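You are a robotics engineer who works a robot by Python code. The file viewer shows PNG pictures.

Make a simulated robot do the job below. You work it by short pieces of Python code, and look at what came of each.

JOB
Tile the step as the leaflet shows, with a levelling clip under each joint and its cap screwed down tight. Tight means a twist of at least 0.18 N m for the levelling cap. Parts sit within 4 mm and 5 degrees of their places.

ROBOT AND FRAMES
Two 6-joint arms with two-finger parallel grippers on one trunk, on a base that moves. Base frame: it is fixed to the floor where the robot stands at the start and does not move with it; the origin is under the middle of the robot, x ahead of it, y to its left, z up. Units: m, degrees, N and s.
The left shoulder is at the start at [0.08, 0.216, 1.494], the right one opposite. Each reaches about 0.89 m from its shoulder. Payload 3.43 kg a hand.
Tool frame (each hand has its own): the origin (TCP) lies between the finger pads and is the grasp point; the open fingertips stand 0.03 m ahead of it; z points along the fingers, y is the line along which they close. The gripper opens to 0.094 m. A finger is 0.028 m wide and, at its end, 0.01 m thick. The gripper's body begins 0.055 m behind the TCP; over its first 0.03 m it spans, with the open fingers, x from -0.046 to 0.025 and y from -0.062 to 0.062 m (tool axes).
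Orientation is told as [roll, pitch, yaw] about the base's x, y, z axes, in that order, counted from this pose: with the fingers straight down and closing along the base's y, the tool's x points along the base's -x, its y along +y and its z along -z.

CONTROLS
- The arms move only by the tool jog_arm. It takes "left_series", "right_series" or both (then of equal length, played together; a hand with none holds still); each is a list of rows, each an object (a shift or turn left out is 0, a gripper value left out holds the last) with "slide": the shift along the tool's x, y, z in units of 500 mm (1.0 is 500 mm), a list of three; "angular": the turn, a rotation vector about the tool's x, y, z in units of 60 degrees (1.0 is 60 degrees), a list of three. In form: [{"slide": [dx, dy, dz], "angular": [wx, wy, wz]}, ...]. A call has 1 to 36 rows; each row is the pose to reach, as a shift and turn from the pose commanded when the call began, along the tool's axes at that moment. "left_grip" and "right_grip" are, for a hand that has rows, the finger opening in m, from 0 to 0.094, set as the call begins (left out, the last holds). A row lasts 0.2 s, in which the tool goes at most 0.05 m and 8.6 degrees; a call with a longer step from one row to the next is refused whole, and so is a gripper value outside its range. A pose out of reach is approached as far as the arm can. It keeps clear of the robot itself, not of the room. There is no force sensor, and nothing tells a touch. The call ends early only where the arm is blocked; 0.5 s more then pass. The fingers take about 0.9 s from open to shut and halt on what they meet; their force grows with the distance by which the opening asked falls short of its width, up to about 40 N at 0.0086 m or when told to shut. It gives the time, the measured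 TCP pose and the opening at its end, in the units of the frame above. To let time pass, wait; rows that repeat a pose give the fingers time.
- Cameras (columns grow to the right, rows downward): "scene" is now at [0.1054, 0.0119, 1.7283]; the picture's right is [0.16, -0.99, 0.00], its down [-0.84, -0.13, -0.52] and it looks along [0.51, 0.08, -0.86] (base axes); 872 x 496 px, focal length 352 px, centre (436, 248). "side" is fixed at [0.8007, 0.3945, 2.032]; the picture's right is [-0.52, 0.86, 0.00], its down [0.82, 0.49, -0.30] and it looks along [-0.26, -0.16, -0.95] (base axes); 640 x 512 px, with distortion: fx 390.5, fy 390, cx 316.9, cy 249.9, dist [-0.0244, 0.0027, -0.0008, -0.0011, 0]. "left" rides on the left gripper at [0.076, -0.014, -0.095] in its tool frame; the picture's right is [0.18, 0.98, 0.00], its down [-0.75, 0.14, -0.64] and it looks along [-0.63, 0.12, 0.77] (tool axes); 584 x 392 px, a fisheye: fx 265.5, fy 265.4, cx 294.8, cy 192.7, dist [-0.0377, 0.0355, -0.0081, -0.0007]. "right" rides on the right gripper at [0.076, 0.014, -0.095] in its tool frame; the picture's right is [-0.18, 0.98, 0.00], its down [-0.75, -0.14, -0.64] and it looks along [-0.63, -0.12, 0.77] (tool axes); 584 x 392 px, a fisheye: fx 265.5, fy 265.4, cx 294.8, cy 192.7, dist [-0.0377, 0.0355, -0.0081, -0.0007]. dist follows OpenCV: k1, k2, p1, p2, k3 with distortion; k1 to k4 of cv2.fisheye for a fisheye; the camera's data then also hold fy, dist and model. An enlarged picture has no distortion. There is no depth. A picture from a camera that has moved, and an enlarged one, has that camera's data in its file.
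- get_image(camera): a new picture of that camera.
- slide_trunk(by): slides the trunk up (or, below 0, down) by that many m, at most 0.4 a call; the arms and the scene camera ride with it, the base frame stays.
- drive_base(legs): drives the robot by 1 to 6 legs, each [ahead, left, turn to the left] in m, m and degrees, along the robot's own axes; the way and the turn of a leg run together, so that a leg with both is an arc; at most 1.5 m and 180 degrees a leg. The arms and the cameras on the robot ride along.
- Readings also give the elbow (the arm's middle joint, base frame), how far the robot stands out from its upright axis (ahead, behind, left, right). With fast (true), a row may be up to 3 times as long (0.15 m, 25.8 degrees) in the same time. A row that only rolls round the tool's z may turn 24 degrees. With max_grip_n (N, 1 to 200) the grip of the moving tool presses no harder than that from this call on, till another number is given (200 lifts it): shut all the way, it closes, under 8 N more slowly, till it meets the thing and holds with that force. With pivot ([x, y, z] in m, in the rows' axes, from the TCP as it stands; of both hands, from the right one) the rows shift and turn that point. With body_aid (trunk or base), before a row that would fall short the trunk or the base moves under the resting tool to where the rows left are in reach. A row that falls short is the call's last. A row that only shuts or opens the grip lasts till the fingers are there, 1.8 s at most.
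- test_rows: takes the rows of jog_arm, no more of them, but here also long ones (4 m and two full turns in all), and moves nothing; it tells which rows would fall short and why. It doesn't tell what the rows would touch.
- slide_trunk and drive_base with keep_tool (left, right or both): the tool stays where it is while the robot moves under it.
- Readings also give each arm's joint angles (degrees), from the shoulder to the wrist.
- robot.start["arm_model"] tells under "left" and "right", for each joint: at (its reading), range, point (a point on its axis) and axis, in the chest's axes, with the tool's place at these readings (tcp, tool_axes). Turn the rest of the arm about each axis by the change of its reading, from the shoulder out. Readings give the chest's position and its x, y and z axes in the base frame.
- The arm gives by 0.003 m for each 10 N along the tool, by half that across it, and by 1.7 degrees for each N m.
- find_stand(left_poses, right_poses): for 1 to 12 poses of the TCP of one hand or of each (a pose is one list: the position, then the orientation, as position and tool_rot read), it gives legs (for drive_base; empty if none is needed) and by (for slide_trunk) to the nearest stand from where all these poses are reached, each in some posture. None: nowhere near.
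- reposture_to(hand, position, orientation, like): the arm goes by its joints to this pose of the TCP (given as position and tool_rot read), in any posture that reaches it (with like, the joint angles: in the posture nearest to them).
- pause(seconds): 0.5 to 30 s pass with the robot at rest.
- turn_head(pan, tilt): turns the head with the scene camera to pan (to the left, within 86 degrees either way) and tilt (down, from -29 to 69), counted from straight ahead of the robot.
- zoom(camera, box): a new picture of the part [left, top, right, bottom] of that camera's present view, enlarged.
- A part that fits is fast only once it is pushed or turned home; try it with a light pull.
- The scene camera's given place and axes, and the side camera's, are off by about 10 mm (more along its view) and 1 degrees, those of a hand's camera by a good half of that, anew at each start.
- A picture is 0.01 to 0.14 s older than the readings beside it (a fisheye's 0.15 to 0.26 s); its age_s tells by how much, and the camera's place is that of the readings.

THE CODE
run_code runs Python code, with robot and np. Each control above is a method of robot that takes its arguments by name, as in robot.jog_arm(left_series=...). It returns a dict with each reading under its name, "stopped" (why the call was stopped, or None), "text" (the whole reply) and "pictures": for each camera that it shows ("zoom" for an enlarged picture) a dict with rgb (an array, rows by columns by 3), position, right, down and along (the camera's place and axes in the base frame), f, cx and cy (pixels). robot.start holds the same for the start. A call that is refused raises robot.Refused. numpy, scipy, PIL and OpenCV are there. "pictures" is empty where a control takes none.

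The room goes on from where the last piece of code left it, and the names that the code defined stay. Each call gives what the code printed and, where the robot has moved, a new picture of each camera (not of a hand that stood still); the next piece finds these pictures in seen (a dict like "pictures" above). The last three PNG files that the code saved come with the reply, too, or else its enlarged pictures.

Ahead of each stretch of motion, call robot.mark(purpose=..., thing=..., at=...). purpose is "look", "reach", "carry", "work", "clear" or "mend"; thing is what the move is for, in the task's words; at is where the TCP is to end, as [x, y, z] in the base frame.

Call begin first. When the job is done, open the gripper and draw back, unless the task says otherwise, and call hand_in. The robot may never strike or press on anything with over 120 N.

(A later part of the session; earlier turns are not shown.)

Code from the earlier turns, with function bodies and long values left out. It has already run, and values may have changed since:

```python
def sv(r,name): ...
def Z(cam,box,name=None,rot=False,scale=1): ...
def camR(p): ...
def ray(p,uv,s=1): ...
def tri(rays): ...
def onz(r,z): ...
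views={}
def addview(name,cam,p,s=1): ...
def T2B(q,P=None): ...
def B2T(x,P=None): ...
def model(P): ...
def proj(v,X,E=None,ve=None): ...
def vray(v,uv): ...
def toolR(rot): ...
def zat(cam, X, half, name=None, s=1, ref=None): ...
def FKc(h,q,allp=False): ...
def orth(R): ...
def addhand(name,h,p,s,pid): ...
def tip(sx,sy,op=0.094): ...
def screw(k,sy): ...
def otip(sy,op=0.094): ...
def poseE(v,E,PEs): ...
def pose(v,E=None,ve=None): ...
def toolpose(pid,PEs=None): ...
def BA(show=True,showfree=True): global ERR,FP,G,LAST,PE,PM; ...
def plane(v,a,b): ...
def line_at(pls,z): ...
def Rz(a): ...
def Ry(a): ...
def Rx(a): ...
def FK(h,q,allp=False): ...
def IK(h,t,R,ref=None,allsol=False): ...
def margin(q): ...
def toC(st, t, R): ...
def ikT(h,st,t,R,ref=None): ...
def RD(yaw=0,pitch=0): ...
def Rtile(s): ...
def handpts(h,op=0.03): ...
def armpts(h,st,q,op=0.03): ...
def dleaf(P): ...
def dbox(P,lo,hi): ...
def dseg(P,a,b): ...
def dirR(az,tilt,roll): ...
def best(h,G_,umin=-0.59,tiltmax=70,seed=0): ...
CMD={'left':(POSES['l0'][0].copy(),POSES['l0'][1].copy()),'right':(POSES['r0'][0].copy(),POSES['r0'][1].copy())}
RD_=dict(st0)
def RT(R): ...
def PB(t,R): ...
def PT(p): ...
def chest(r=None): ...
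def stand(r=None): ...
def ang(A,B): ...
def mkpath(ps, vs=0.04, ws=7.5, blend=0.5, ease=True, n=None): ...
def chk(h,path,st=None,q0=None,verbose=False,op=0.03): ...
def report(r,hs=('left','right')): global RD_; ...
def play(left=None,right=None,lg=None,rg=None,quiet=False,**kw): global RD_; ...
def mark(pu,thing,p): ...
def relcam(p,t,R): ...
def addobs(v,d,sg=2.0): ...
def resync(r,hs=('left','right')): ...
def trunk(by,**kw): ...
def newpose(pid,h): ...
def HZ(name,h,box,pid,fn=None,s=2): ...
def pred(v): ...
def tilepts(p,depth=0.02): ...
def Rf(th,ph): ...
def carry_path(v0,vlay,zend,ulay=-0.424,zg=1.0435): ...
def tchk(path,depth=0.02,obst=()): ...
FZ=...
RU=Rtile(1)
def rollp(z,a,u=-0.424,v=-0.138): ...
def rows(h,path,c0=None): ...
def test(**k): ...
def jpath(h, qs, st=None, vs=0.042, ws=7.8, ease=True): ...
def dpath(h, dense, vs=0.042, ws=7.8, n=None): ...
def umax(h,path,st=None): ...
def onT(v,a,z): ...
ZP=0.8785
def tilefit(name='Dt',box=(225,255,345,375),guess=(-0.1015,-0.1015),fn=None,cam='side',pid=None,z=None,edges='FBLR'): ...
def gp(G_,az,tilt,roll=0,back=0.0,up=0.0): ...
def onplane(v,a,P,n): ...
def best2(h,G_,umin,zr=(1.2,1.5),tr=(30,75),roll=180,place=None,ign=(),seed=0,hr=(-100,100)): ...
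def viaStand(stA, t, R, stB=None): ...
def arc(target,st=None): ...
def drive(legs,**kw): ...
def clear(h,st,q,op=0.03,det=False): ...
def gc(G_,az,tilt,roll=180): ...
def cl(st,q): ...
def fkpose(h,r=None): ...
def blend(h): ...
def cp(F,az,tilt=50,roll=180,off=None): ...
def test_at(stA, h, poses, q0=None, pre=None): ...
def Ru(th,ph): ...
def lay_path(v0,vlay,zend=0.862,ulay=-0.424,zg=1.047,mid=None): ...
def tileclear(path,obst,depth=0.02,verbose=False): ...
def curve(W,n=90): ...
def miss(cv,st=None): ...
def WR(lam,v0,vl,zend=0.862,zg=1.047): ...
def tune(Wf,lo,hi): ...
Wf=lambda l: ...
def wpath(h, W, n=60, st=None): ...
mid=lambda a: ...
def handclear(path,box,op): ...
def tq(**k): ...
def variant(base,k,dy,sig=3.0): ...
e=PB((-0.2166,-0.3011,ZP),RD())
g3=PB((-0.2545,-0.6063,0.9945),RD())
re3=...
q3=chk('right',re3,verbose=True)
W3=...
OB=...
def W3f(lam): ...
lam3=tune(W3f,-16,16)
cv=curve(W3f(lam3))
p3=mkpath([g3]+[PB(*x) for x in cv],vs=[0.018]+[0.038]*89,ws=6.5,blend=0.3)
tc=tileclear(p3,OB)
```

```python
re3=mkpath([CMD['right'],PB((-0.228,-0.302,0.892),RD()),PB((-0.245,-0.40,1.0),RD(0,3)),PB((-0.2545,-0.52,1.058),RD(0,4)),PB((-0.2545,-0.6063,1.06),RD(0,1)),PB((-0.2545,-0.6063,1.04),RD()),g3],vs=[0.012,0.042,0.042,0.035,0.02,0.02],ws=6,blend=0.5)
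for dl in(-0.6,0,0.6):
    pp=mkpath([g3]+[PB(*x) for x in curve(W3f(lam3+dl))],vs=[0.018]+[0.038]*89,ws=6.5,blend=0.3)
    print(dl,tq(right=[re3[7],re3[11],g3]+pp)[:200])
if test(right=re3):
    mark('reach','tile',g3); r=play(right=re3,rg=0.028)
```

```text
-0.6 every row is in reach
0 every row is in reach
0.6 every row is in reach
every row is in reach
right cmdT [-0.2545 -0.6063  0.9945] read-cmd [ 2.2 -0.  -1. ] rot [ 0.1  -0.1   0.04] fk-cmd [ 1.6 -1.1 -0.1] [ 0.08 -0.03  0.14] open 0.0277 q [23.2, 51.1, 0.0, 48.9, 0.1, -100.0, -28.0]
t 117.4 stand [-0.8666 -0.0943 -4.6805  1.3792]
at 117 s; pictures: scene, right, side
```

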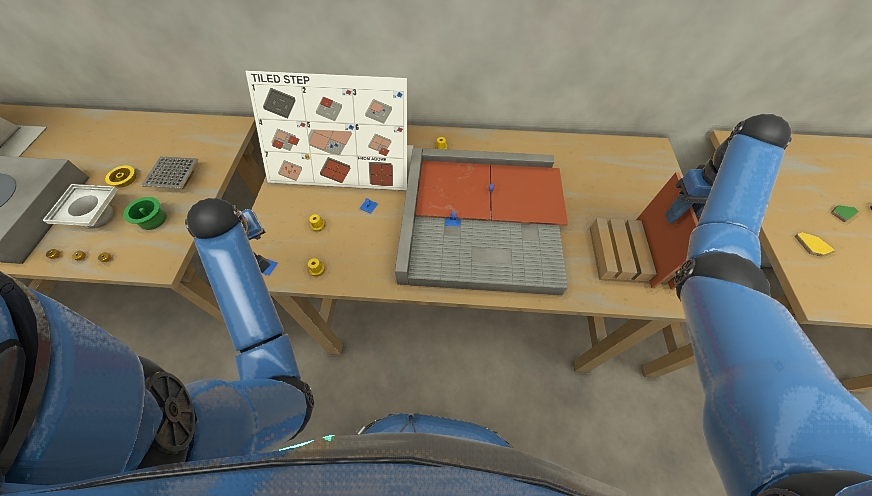

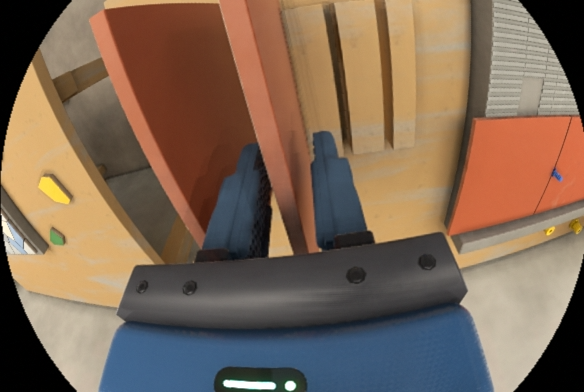

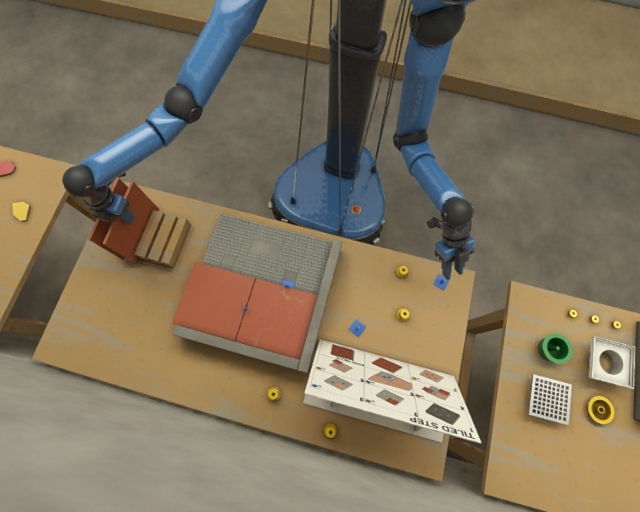

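```python
r=play(right=[g3],rg=0.0)
if 0.009<r['right_opening']<0.015 and test(right=p3):
    mark('carry','tile',PB((-0.421,-0.104,0.8487),RU)); play(right=p3)
    tilefit('Dt',box=(232,190,352,300),guess=(-0.3415,-0.106),fn='b.png',z=0.8875)
```

```text
right cmdT [-0.2545 -0.6063  0.9945] read-cmd [ 2.4 -0.5 -0.4] rot [ 0.1  -0.1  -0.06] fk-cmd [ 2.1 -1.4  1. ] [ 0.04 -0.12  0.04] open 0.0123 q [23.2, 51.2, 0.0, 48.9, 0.1, -100.0, -27.9]
t 118.2 stand [-0.8668 -0.0944 -4.6805  1.3792]
every row is in reach
right cmdT [-0.424 -0.106  0.886] read-cmd [-0.5 -1.7 -0.9] rot [0.1  0.9  0.04] fk-cmd [-0.3 -2.5 -1.5] [-0.05  0.85  0.11] open 0.0124 q [-54.4, -9.2, 0.0, 82.2, 77.0, 51.4, 21.2]
t 124.0 stand [-0.8664 -0.0948 -4.6861  1.3792]
Dt {'F': (-0.4408, 0.3, 20), 'B': (-0.2403, 0.34, 24), 'L': (-0.0063, 0.37, 24), 'R': (-0.2057, 0.51, 22)} centre [-0.3406, -0.106]
at 124 s; pictures: scene, right, side, b.png
```

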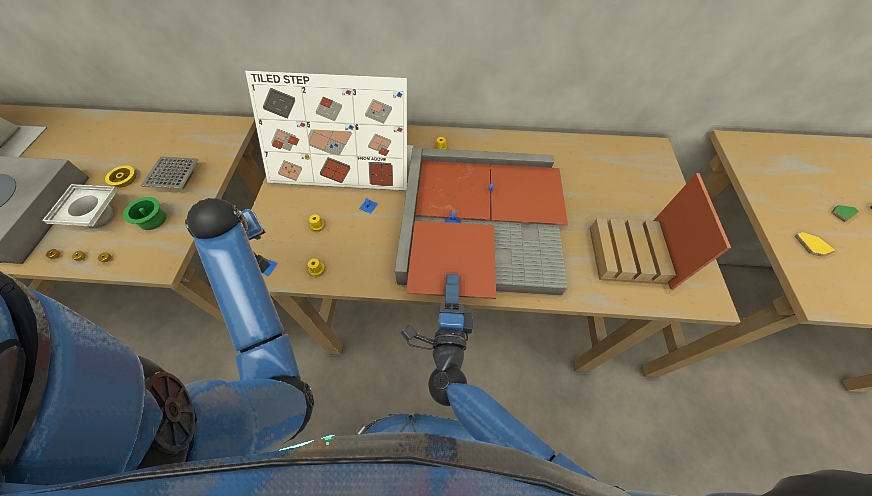

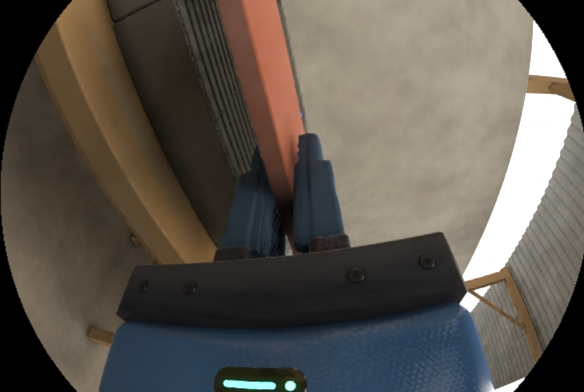

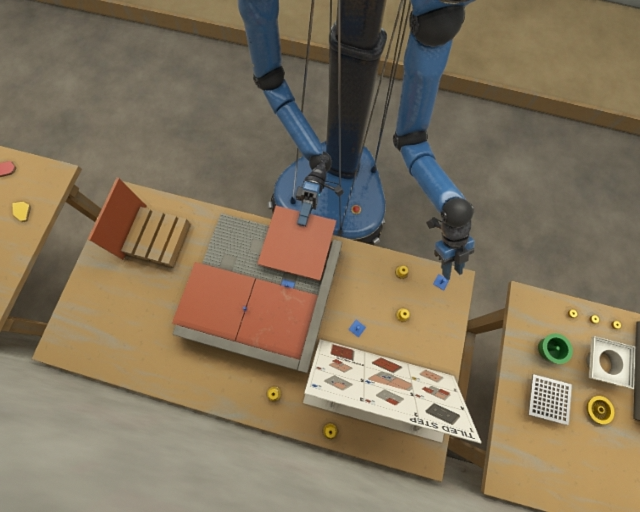

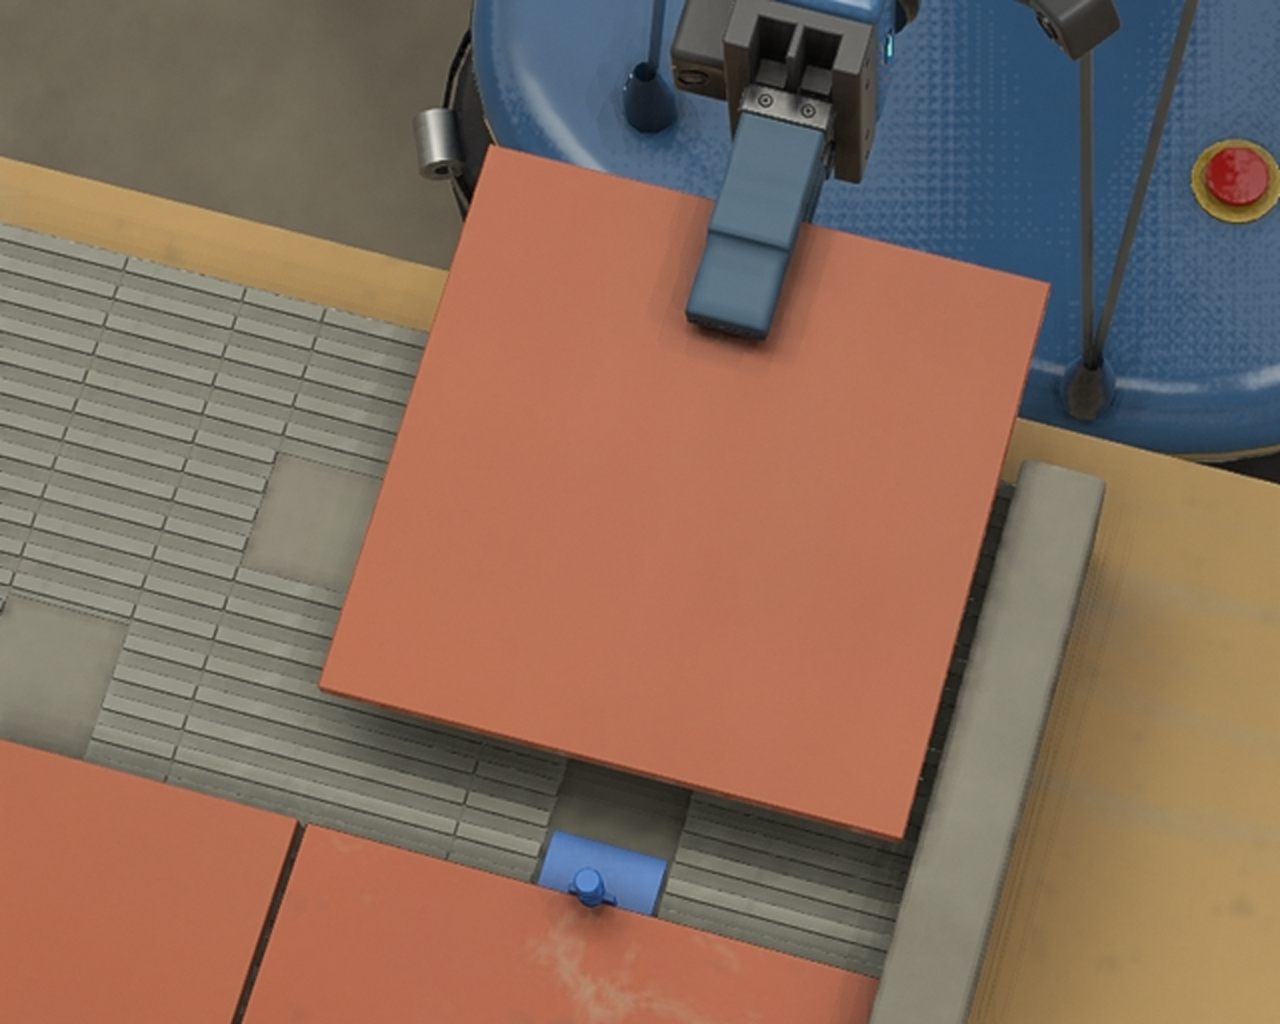

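```python
R3=Rz(-0.3)@RU
s3=PB((-0.421,-0.1030,0.8487),R3); b3=PB((-0.4505,-0.1030,0.8487),R3)
dn=mkpath([CMD['right'],PB((-0.4215,-0.1035,0.858),R3),s3],vs=[0.015,0.008])
bk=mkpath([s3,b3],vs=0.02)
if test(right=dn+bk+[s3]):
    play(right=dn,quiet=True); play(right=[s3],rg=0.021)
    tilefit('Dt',box=(232,190,352,300),guess=(-0.3376,-0.103),fn='b.png')
```

```text
every row is in reach
right cmdT [-0.421  -0.103   0.8487] read-cmd [ 1.2 -1.2  0. ] rot [-0.   -0.   -0.16] fk-cmd [-0.5 -0.9 -0.6] [ 0.03  0.12 -0.1 ] open 0.0215 q [-54.7, -5.0, 0.0, 70.2, 71.0, 54.6, 30.9]
t 126.4 stand [-0.867  -0.0943 -4.6793  1.3792]
Dt {'F': (-0.4366, -0.31, 20), 'B': (-0.2375, -0.23, 24), 'L': (-0.0036, -0.44, 24), 'R': (-0.2028, -0.36, 21)} centre [-0.337, -0.1032]
at 126 s; pictures: scene, right, side, b.png
```

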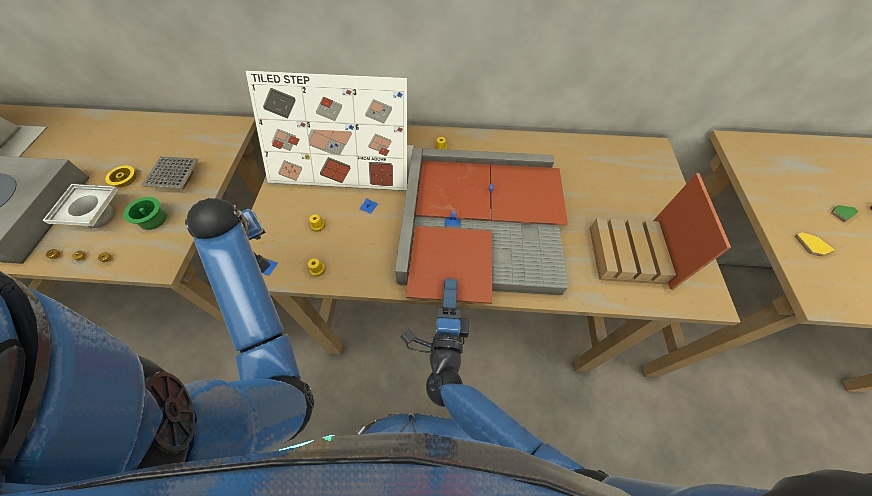

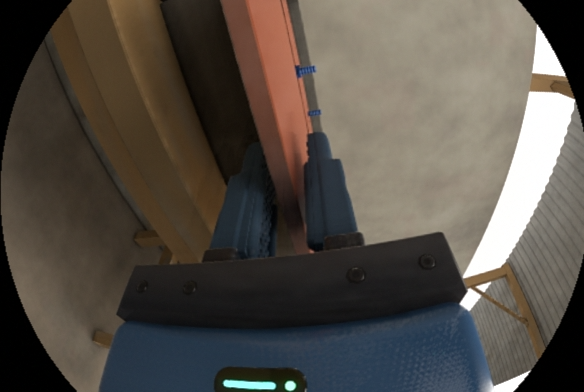

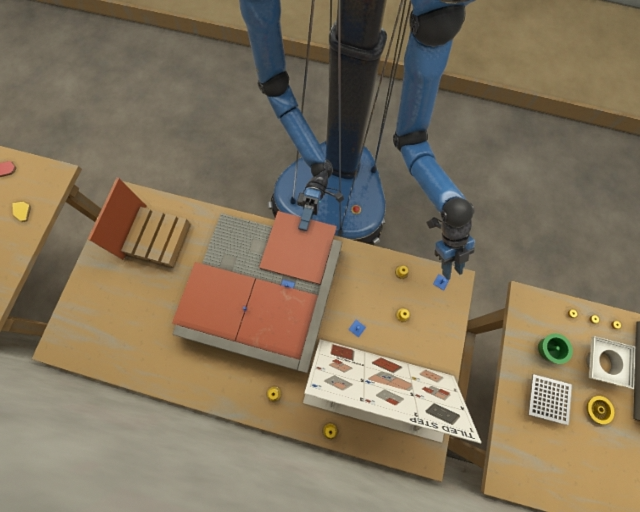

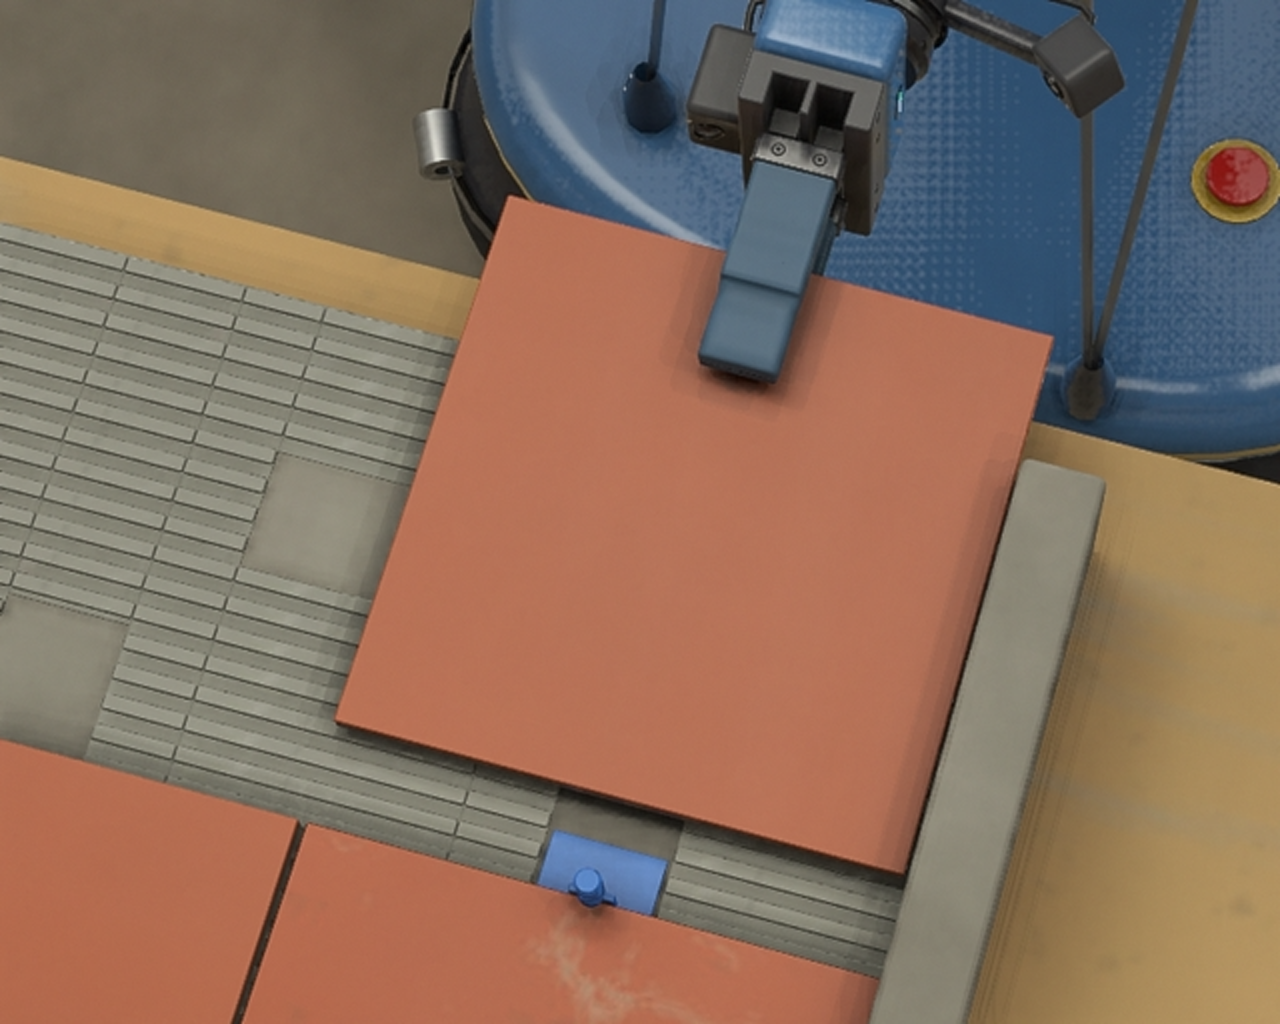

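```python
e3=PB((-0.4505+0.032,-0.1030+0.0009,0.8487),Rz(-0.1)@RU)
mark('reach','tile',b3); play(right=bk,quiet=True); play(right=[b3],rg=0.0)
mark('carry','tile',e3); play(right=mkpath([b3,e3],vs=0.009))
tilefit('Dt',box=(230,205,350,315),guess=(-0.3045,-0.1015),fn='b.png'); tilefit('Dt1')
```

```text
right cmdT [-0.4505 -0.103   0.8487] read-cmd [ 0.8 -0.7  1.5] rot [-0.   -0.   -0.16] fk-cmd [-0.2 -0.7  0.8] [-0.02  0.05 -0.21] open 0.0076 q [-59.7, -7.8, 0.0, 73.2, 74.1, 59.0, 29.0]
t 128.1 stand [-0.867  -0.0943 -4.6805  1.3792]
right cmdT [-0.4185 -0.1021  0.8487] read-cmd [-0.8  0.2  0.2] rot [-0.   -0.1  -0.26] fk-cmd [-0.9 -0.5 -0.1] [-0.05 -0.07 -0.29] open 0.0076 q [-54.5, -4.7, 0.0, 69.9, 70.7, 54.5, 31.0]
t 129.6 stand [-0.8672 -0.0938 -4.6861  1.3788]
Dt {'F': (-0.4062, -0.19, 20), 'B': (-0.207, -0.14, 24), 'L': (-0.0028, -0.14, 24), 'R': (-0.2019, -0.2, 22)} centre [-0.3066, -0.1023]
Dt1 {'F': (-0.2011, -0.24, 24), 'B': (-0.0023, -0.22, 24), 'L': (-0.003, -0.2, 24), 'R': (-0.2015, -0.29, 24)} centre [-0.1017, -0.1023]
at 130 s; pictures: scene, right, side, b.png
```

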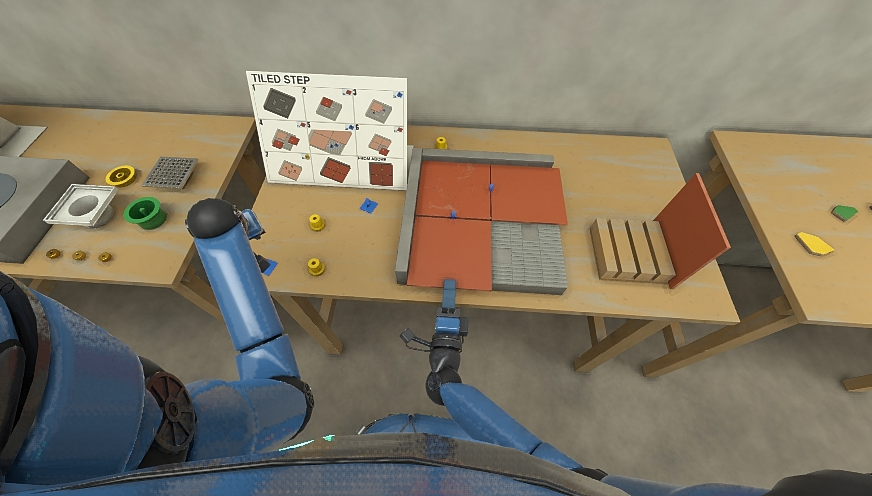

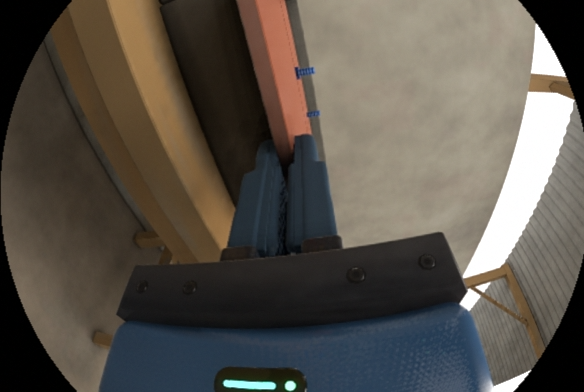

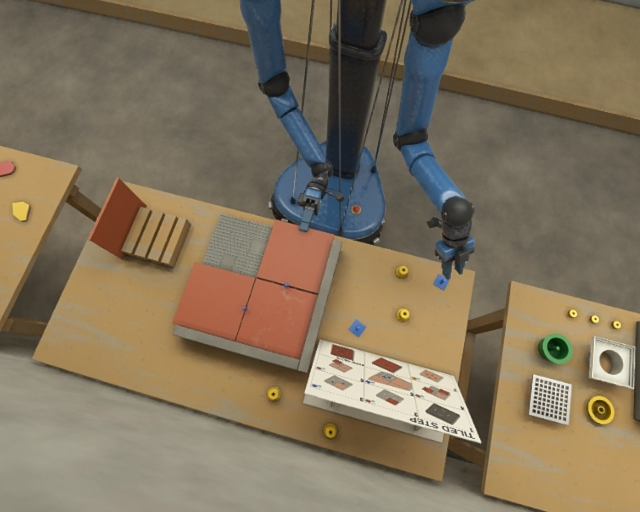

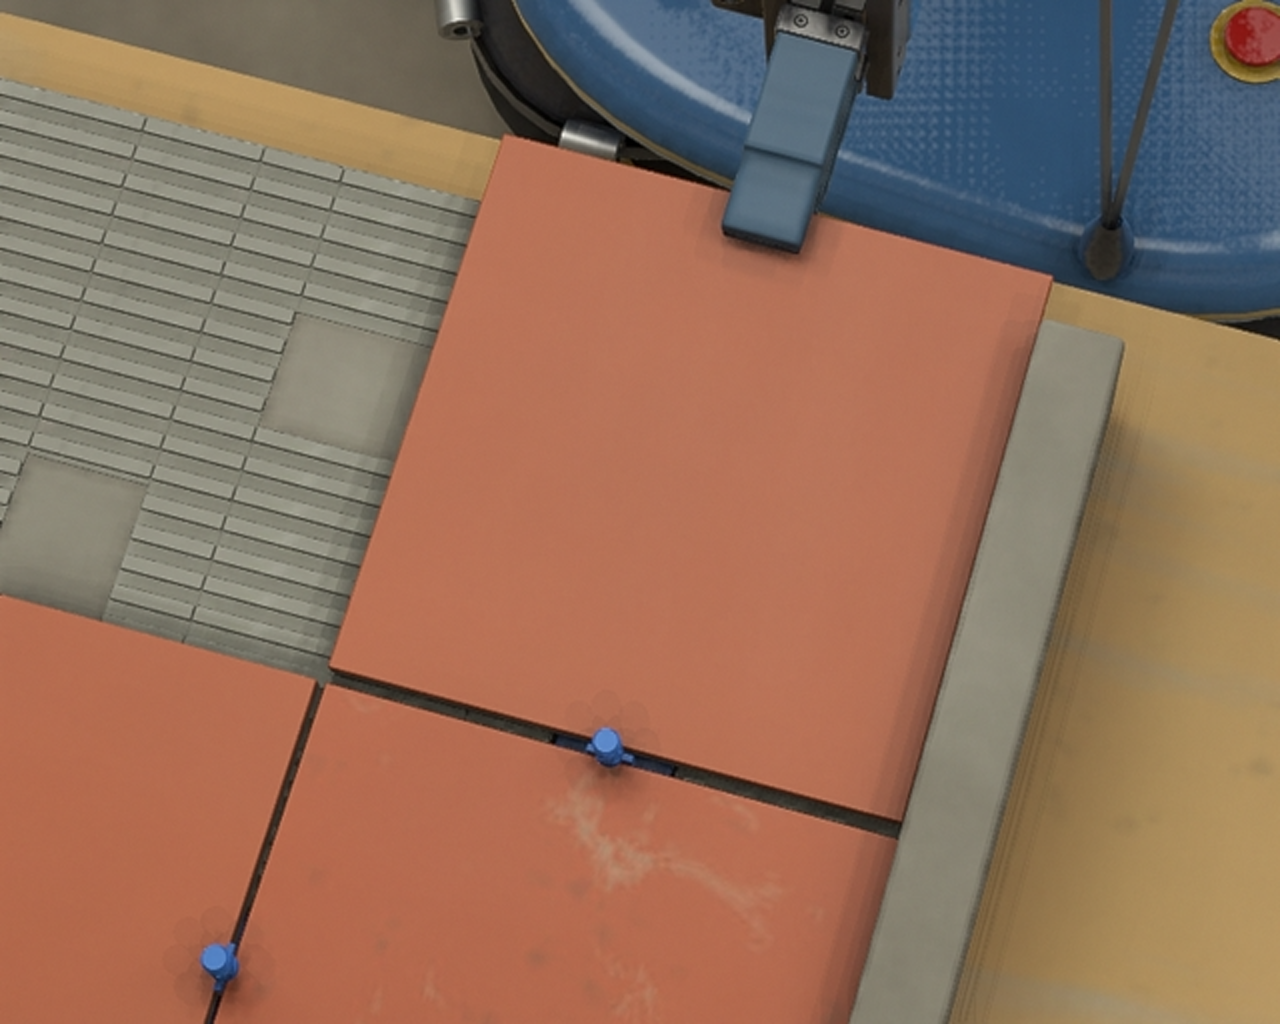

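```python
e3=PB((-0.4163,-0.1019,0.8487),Rz(-0.1)@RU)
mark('carry','tile',e3); play(right=[e3])
tilefit('Dt',box=(230,205,350,315),guess=(-0.3045,-0.1015),fn='b.png'); tilefit('Dt1')
```

```text
right cmdT [-0.4163 -0.1019  0.8487] read-cmd [-0.5 -0.6  0.4] rot [-0.   -0.1  -0.26] fk-cmd [-0.5  0.4 -0. ] [ 0.04 -0.07 -0.25] open 0.0076 q [-54.2, -4.3, 0.0, 69.5, 70.5, 54.2, 31.2]
t 130.1 stand [-0.8674 -0.0939 -4.6805  1.3788]
Dt {'F': (-0.4037, -0.07, 20), 'B': (-0.2044, -0.17, 24), 'L': (-0.0026, -0.23, 24), 'R': (-0.2016, -0.24, 22)} centre [-0.304, -0.1021]
Dt1 {'F': (-0.2011, -0.24, 24), 'B': (-0.0023, -0.21, 24), 'L': (-0.003, -0.22, 24), 'R': (-0.2015, -0.3, 24)} centre [-0.1017, -0.1023]
at 130 s; pictures: scene, side, b.png
```

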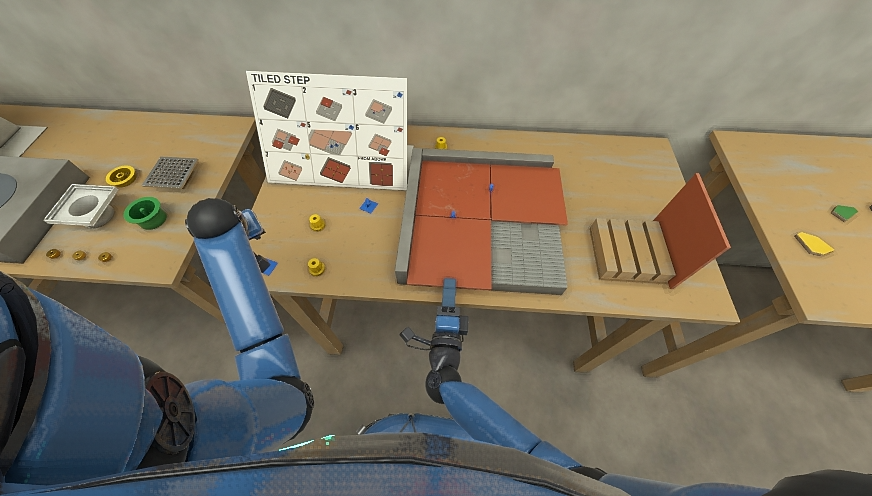

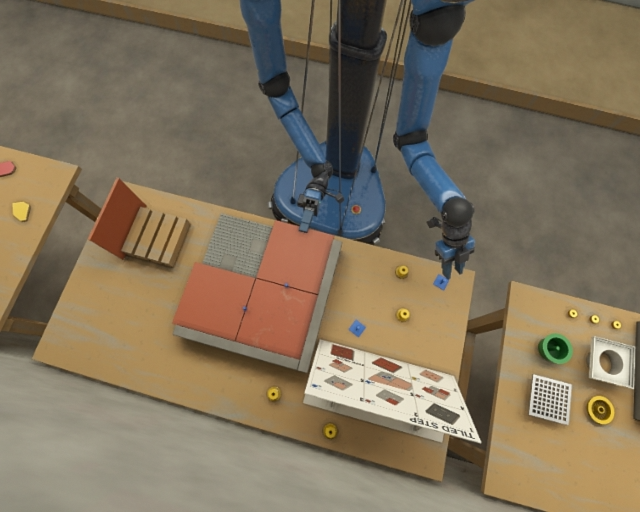

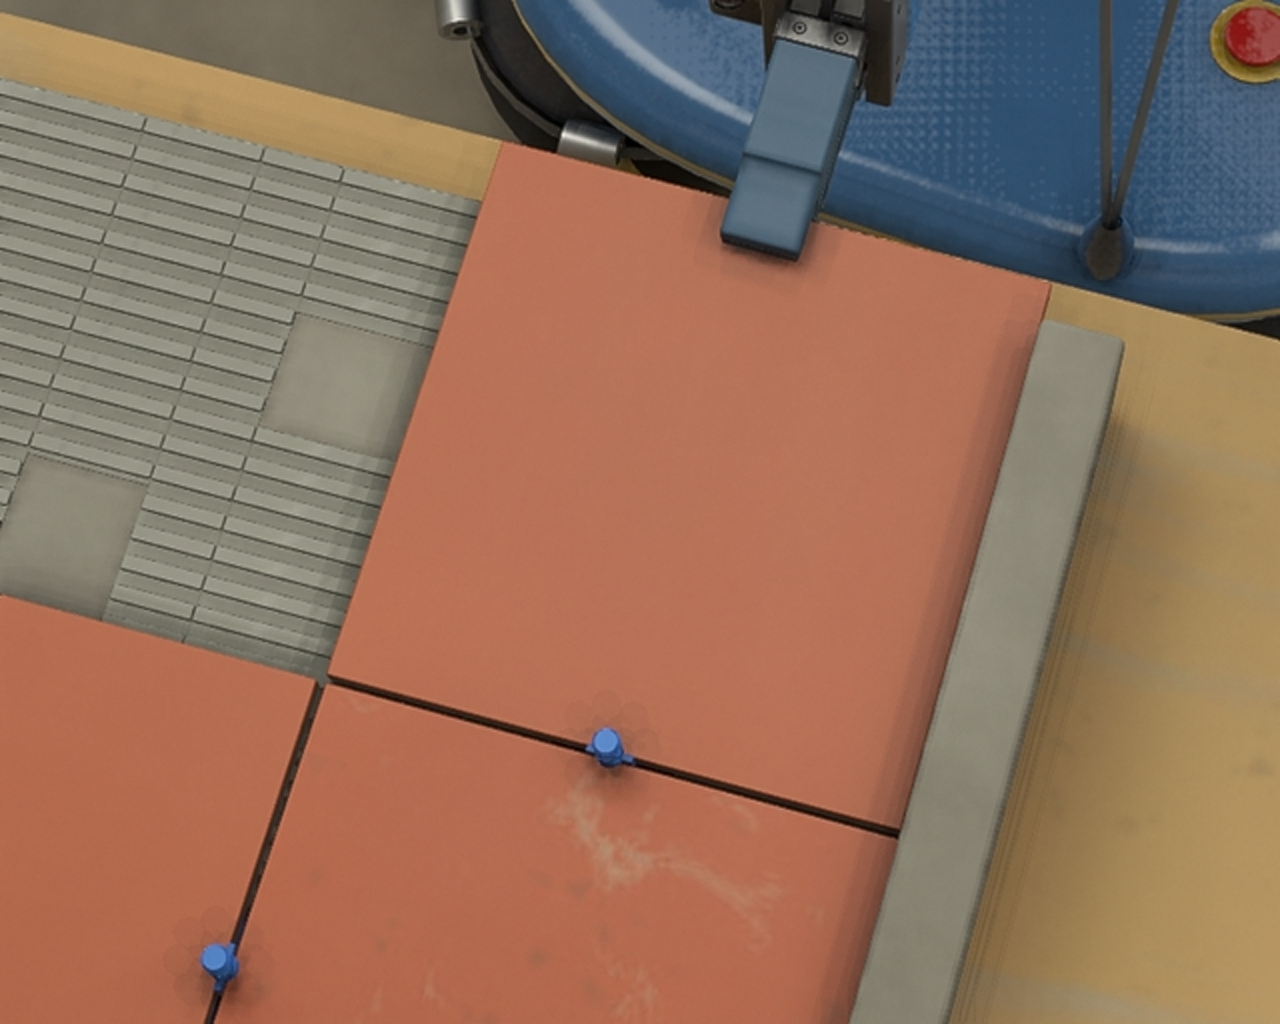

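```python
print(PT(CMD['left'])[0], RD_['left_joint angles'])
HZ('L14','left',[150,60,450,330],'l14','a.png')
FZ('Dc3','side',[415,257,465,307],'b.png')
v=views['L14']
for z in(0.80,0.833): print(z,(proj(v,np.array([T2B((-0.3565,0.3712,z))]))+0.5)/v['s']-0.5, v['s'])
```

```text
[-0.3631  0.3576  0.956 ] [33.7, 5.7, 0.0, 111.2, -4.2, -87.1, 7.4]
0.8 [[325.9811  -7.0728]] 2
0.833 [[321.7423  40.8263]] 2
at 130 s; pictures: a.png, b.png
```

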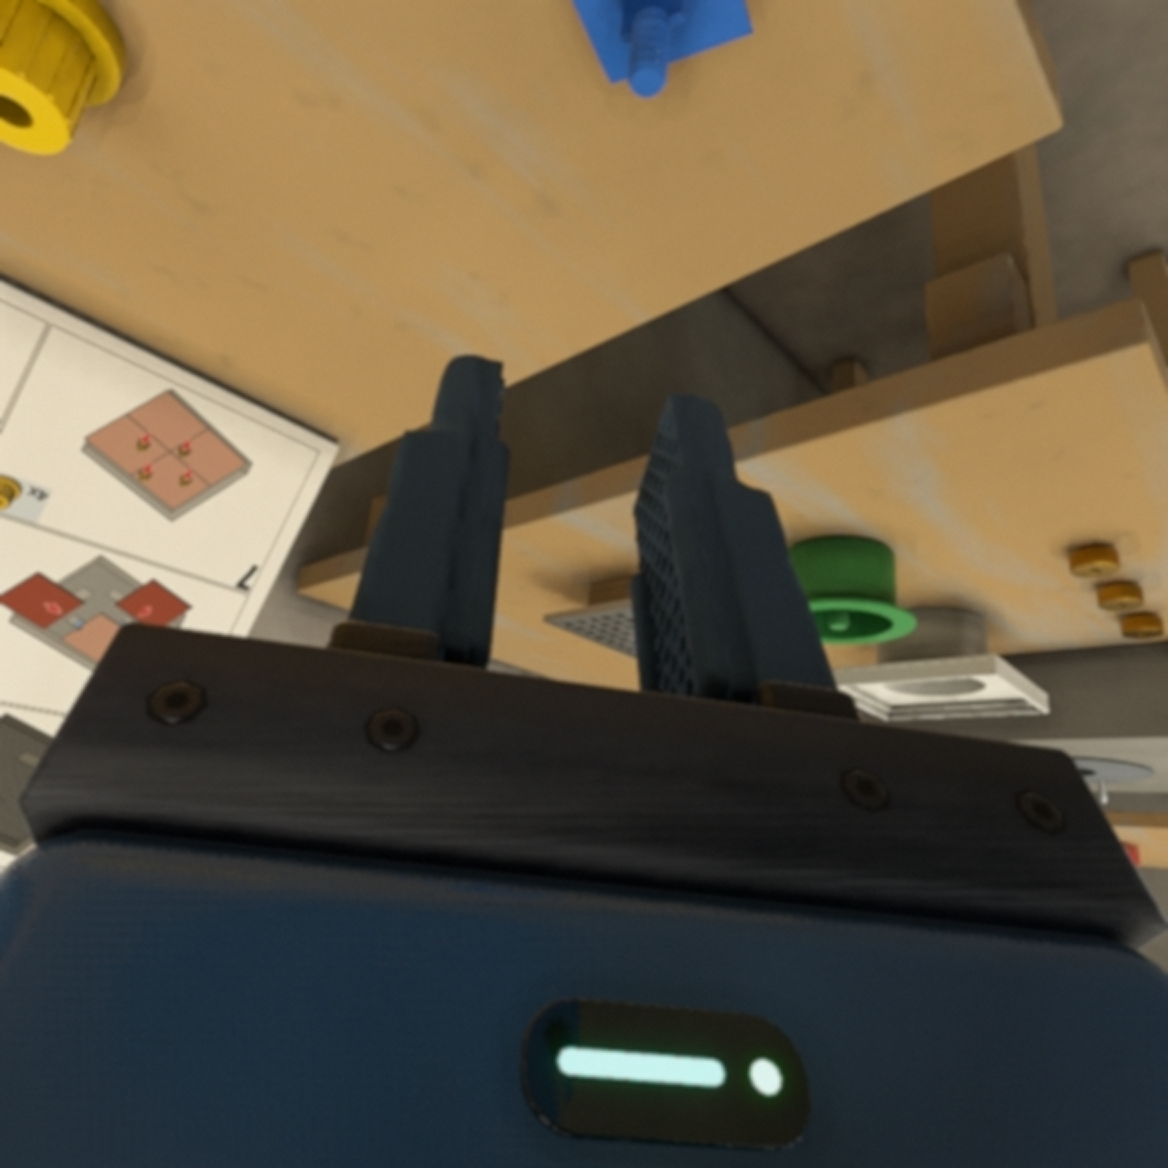

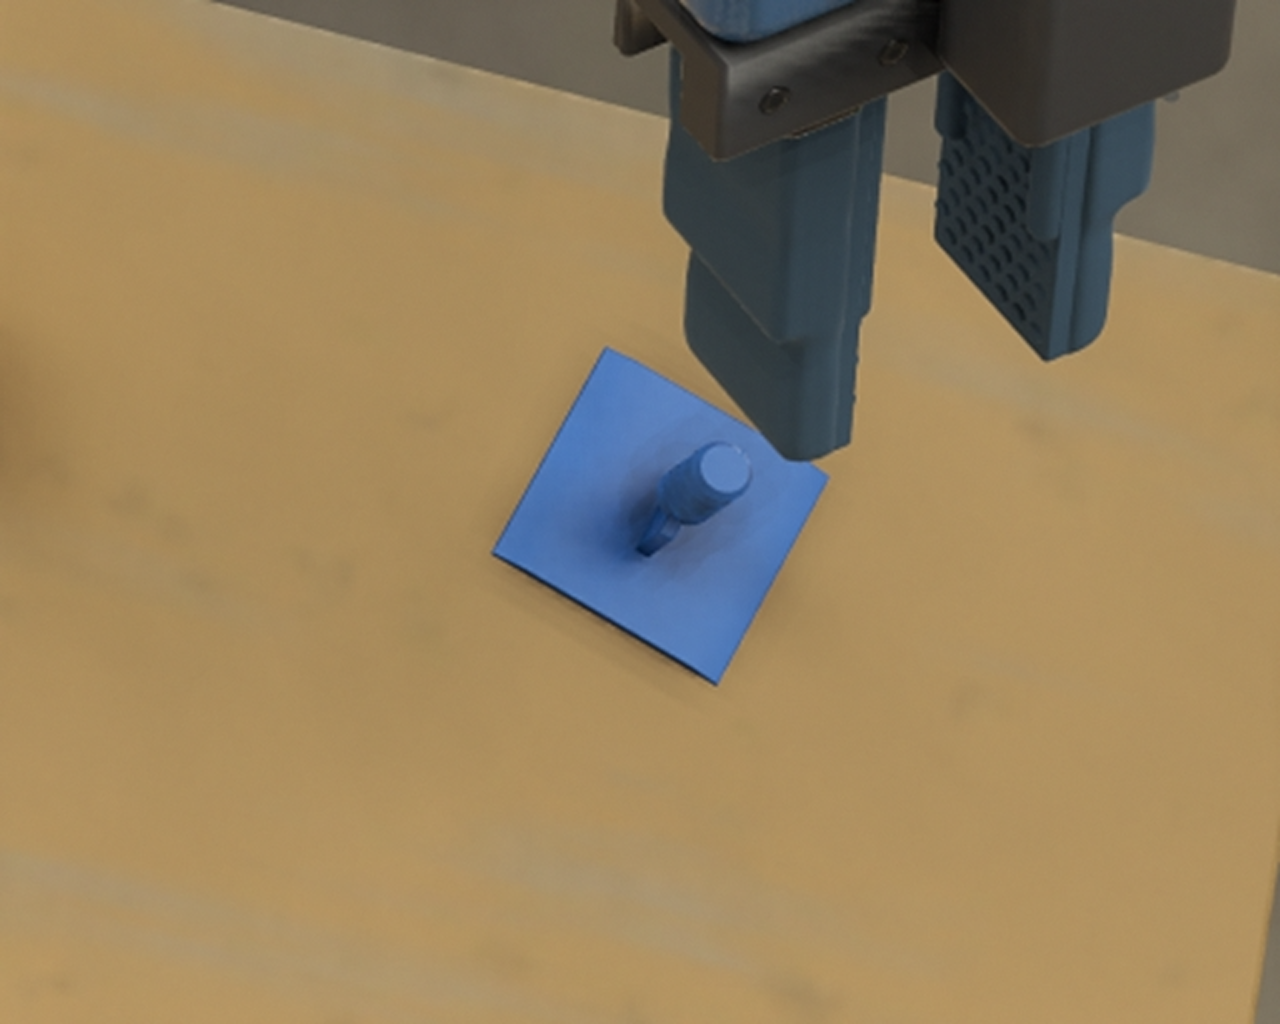

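```python
def foot(name,cs,z):
    P=np.array([onT(name,c,z)[:2] for c in cs]); c=P.mean(0); a=[(np.degrees(np.arctan2(*(P[(i+1)%len(P)]-P[i])[::-1]))+45)%90-45 for i in range(len(P) if len(P)==4 else len(P)-1)]
    print('foot centre',c.round(4),'yaw',np.round(a,1),'sides',np.linalg.norm(np.diff(P,axis=0),axis=1).round(4)); return P
foot('Dc3',[(607,347),(829,478),(717,684),(493,552)],0.8018); print(onT('Dc3',(725,467),0.833), onT('L14',(647,78),0.833))
C3=(-0.3565,0.3712)
lg3=gp((*C3,0.8212),38,30); lpre=gp((*C3,0.8212),38,30,back=0.04)
pl=mkpath([CMD['left'],lpre,lg3],vs=[0.025,0.012],ws=6)
ql=chk('left',pl)
# right: back to the last tile
def W4b(lam):
    return [(-0.4163,-0.1019,0.8487,90,90),(-0.440,-0.112,0.8487,90,90),(-0.446,-0.14,0.862,86+lam*0.3,89),(-0.43,-0.20,0.91,76+lam,80),(-0.37,-0.29,0.985,66+lam*0.9,56),(-0.285,-0.41,1.045,46+lam*0.4,30),(-0.25,-0.56,1.066,14,9),(-0.2545,-0.6526,1.062,0,0)]
l4=tune(W4b,-16,16); print(l4)
pr=mkpath([CMD['right']]+[PB(*x) for x in curve(W4b(l4))[1:]],vs=0.04,ws=7,blend=0.3)
RACKV=-0.6526
q4=chk('right',pr,verbose=True)
g4=PB((-0.2545,-0.6526,0.9945),RD()); chk('right',[g4],q0=q4)
print(handclear(pr,((-0.4045,-0.2016,0.8445),(-0.2,0,0.853)),0.028).round(3))
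print(tq(right=pr+[g4])); print(tq(left=pl))
```

```text
foot centre [-0.3565  0.3723] yaw [-17.5 -17.2 -17.2 -17.2] sides [0.0398 0.0395 0.0398]
[-0.3572  0.3724  0.833 ] [-0.3577  0.3708  0.833 ]
left rows 8 margin 29.0 max dq 4 {'leaf': 0.258, 'wall': 0.56, 'kerb': 0.23, 'strut': 0.404, 'k4': 0.53, 'rack': 0.782, 'elbow-bed': 0.27, 'k3': 0.574} end q [ 35.   2.   0.  96.  -4. -68.   9.]
[-11.5  -8.6  -5.   -0.7   4.4  10.   16.2  22.8  29.3]
-3.4240392700432474
[-0.429 -0.106  0.849] [-55.  -6.   0.  71.  71.  55.  31.]
[-0.445 -0.131  0.857] [-53. -13.   0.  80.  69.  49.  31.]
[-0.443 -0.161  0.876] [-42. -20.   0.  91.  63.  31.  32.]
[-0.436 -0.185  0.897] [-29. -23.   0. 100.  57.  11.  34.]
[-0.425 -0.211  0.919] [-16. -25.   0. 108.  48.  -9.  40.]
[-0.411 -0.235  0.941] [ -7. -23.   0. 115.  41. -28.  46.]
[-0.395 -0.257  0.96 ] [ -1. -18.   0. 119.  37. -45.  50.]
[-0.378 -0.279  0.978] [  4. -12.   0. 121.  34. -60.  52.]
[-0.36  -0.304  0.994] [  8.  -5.   0. 120.  33. -74.  52.]
[-0.34  -0.328  1.009] [ 11.   3.   0. 117.  33. -85.  50.]
[-0.32  -0.353  1.023] [ 13.  12.   0. 112.  32. -95.  48.]
[-0.302 -0.378  1.035] [  14.   19.    0.  106.   31. -102.   44.]
[-0.287 -0.405  1.044] [  16.   26.    0.   99.   29. -108.   39.]
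[-0.277 -0.431  1.05 ] [  17.   31.    0.   92.   27. -112.   32.]
[-0.268 -0.457  1.055] [  18.   36.    0.   86.   24. -115.   24.]
[-0.261 -0.483  1.06 ] [  19.   41.    0.   79.   21. -116.   16.]
[-0.255 -0.509  1.063] [  20.   45.    0.   72.   17. -116.    7.]
[-0.251 -0.537  1.065] [  21.   49.    0.   66.   13. -115.   -2.]
[-0.25  -0.569  1.066] [  22.   52.    0.   60.    8. -114.  -11.]
[-0.251 -0.605  1.065] [  24.   55.    0.   53.    4. -110.  -21.]
[-0.253 -0.64   1.063] [  26.   58.    0.   48.    1. -106.  -29.]
[-0.254 -0.653  1.062] [  27.   59.    0.   45.    0. -104.  -31.]
right rows 22 margin -1.2 max dq 21 {'leaf': 0.348, 'wall': 0.432, 'kerb': 0.094, 'strut': 0.477, 'k4': 0.592, 'rack': 0.021, 'elbow-bed': 0.206, 'k3': 0.494} end q [  27.   59.    0.   45.    0. -104.  -31.]
right rows 1 margin 13.1 max dq 11 {'leaf': 0.687, 'wall': 0.435, 'kerb': 0.357, 'strut': 0.764, 'k4': 0.851, 'rack': 0.011, 'elbow-bed': 0.293, 'k3': 0.671} end q [ 27.  58.   0.  35.  -0. -93. -31.]
[0.01  0.01  0.008 0.015 0.035 0.055 0.079 0.105 0.133 0.162 0.191 0.22  0.244 0.265 0.286 0.308 0.331 0.355 0.383 0.416 0.449 0.461]
right hand would fall short: row 16, 17, 18 (row 16: joint 5 at its end (1 is at the shoulder); short by 0.009 m and 2.0 degrees; another posture of the arm reaches the last pose; with body_aid the robot looks for a place from which the rows are in reach)
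every row is in reach
at 130 s; pictures: scene, side
```

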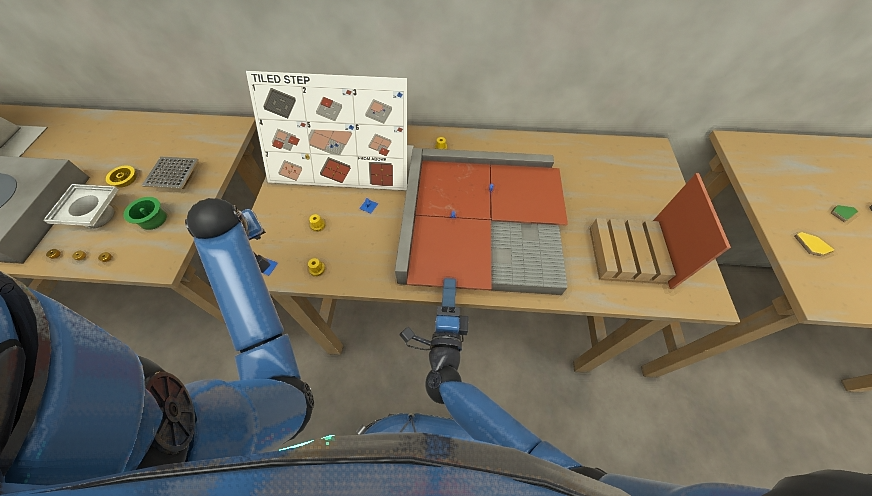

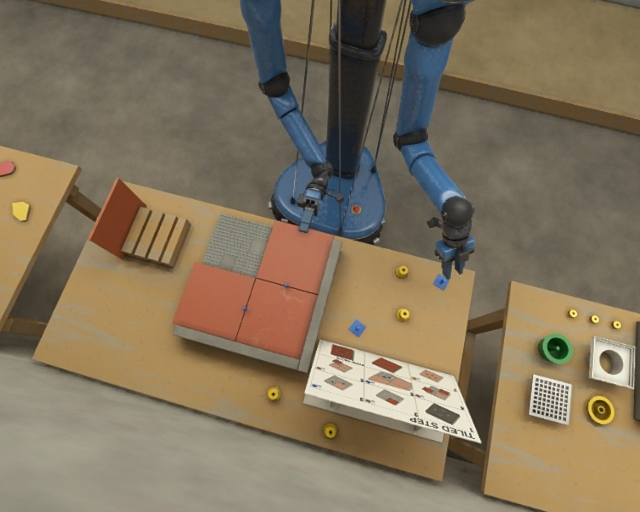

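```python
def W4b(lam):
    return [(-0.4163,-0.1019,0.8487,90,90),(-0.442,-0.112,0.8487,90,90),(-0.450,-0.14,0.862,86+lam*0.3,89),(-0.433,-0.20,0.91,76+lam,80),(-0.37,-0.29,0.975,66+lam*0.9,56),(-0.285,-0.41,1.025,46+lam*0.4,30),(-0.25,-0.56,1.056,15,10),(-0.2545,-0.6526,1.060,0,0)]
l4=tune(W4b,-16,16)
pr=mkpath([CMD['right']]+[PB(*x) for x in curve(W4b(l4))[1:]]+[PB((-0.2545,-0.6526,1.04),RD()),g4],vs=[0.04]*89+[0.016,0.02],ws=7,blend=0.3)
q4=chk('right',pr); print([PT(p)[0].round(3).tolist() for p in pr[-8:]])
print(handclear(pr,((-0.355,-0.6566,0.81),(-0.154,-0.6486,1.012)),0.028).round(3))
C3=(-0.3570,0.3716)
lg3=gp((*C3,0.8212),38,30); lpre=gp((*C3,0.8212),38,30,back=0.04)
pl=mkpath([CMD['left'],lpre,lg3],vs=[0.025,0.012],ws=6)
if test(right=pr,left=pl+[pl[-1]]*(len(pr)-len(pl))):
    mark('clear','tile',pr[2]); play(right=[CMD['right']],rg=0.028,quiet=True)
    mark('reach','levelling clip',lg3); play(right=pr,left=pl)
    HZ('L15','left',[200,90,400,290],'l15','a.png'); FZ('Dc3','side',[415,257,465,307],'b.png'); tilefit('Dt',box=(230,205,350,315),guess=(-0.3045,-0.1015))
```

```text
[-11.4  -8.6  -5.   -0.6   4.3   9.9  16.   22.6  29. ]
right rows 25 margin 0.8 max dq 21 {'leaf': 0.348, 'wall': 0.432, 'kerb': 0.093, 'strut': 0.478, 'k4': 0.593, 'rack': 0.011, 'elbow-bed': 0.204, 'k3': 0.494} end q [ 27.  58.   0.  35.  -0. -93. -31.]
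[[-0.25, -0.557, 1.056], [-0.25, -0.591, 1.058], [-0.252, -0.627, 1.06], [-0.254, -0.653, 1.055], [-0.254, -0.653, 1.039], [-0.254, -0.653, 1.019], [-0.254, -0.653, 1.001], [-0.254, -0.653, 0.995]]
[0.531 0.51  0.482 0.455 0.424 0.396 0.369 0.342 0.314 0.286 0.259 0.232 0.204 0.176 0.15  0.126 0.099 0.069 0.036 0.016 0.017 0.01  0.01  0.01  0.01 ]
every row is in reach
left cmdT [-0.3688  0.3624  0.8472] read-cmd [ 2.8  0.7 -0.9] rot [-0.06  0.08 -0.16] fk-cmd [2.5 1.4 0.4] [-0.04  0.13 -0.21] open 0.0298 q [34.7, 2.4, 0.0, 95.3, -4.2, -68.1, 8.3]
right cmdT [-0.2545 -0.6526  0.9945] read-cmd [ 1.9 -0.2  0.4] rot [-0.    0.1   0.14] fk-cmd [ 2.1 -0.   1.2] [0.06 0.1  0.12] open 0.028 q [26.8, 58.5, 0.0, 34.3, 0.0, -92.9, -31.6]
t 136.6 stand [-0.8657 -0.0934 -4.6805  1.3797]
Dt {'F': (-0.4038, -0.06, 24), 'B': (-0.2043, -0.09, 24), 'L': (-0.0025, -0.22, 24), 'R': (-0.2015, -0.17, 22)} centre [-0.304, -0.102]
at 137 s; pictures: scene, right, left, side, a.png, b.png
```

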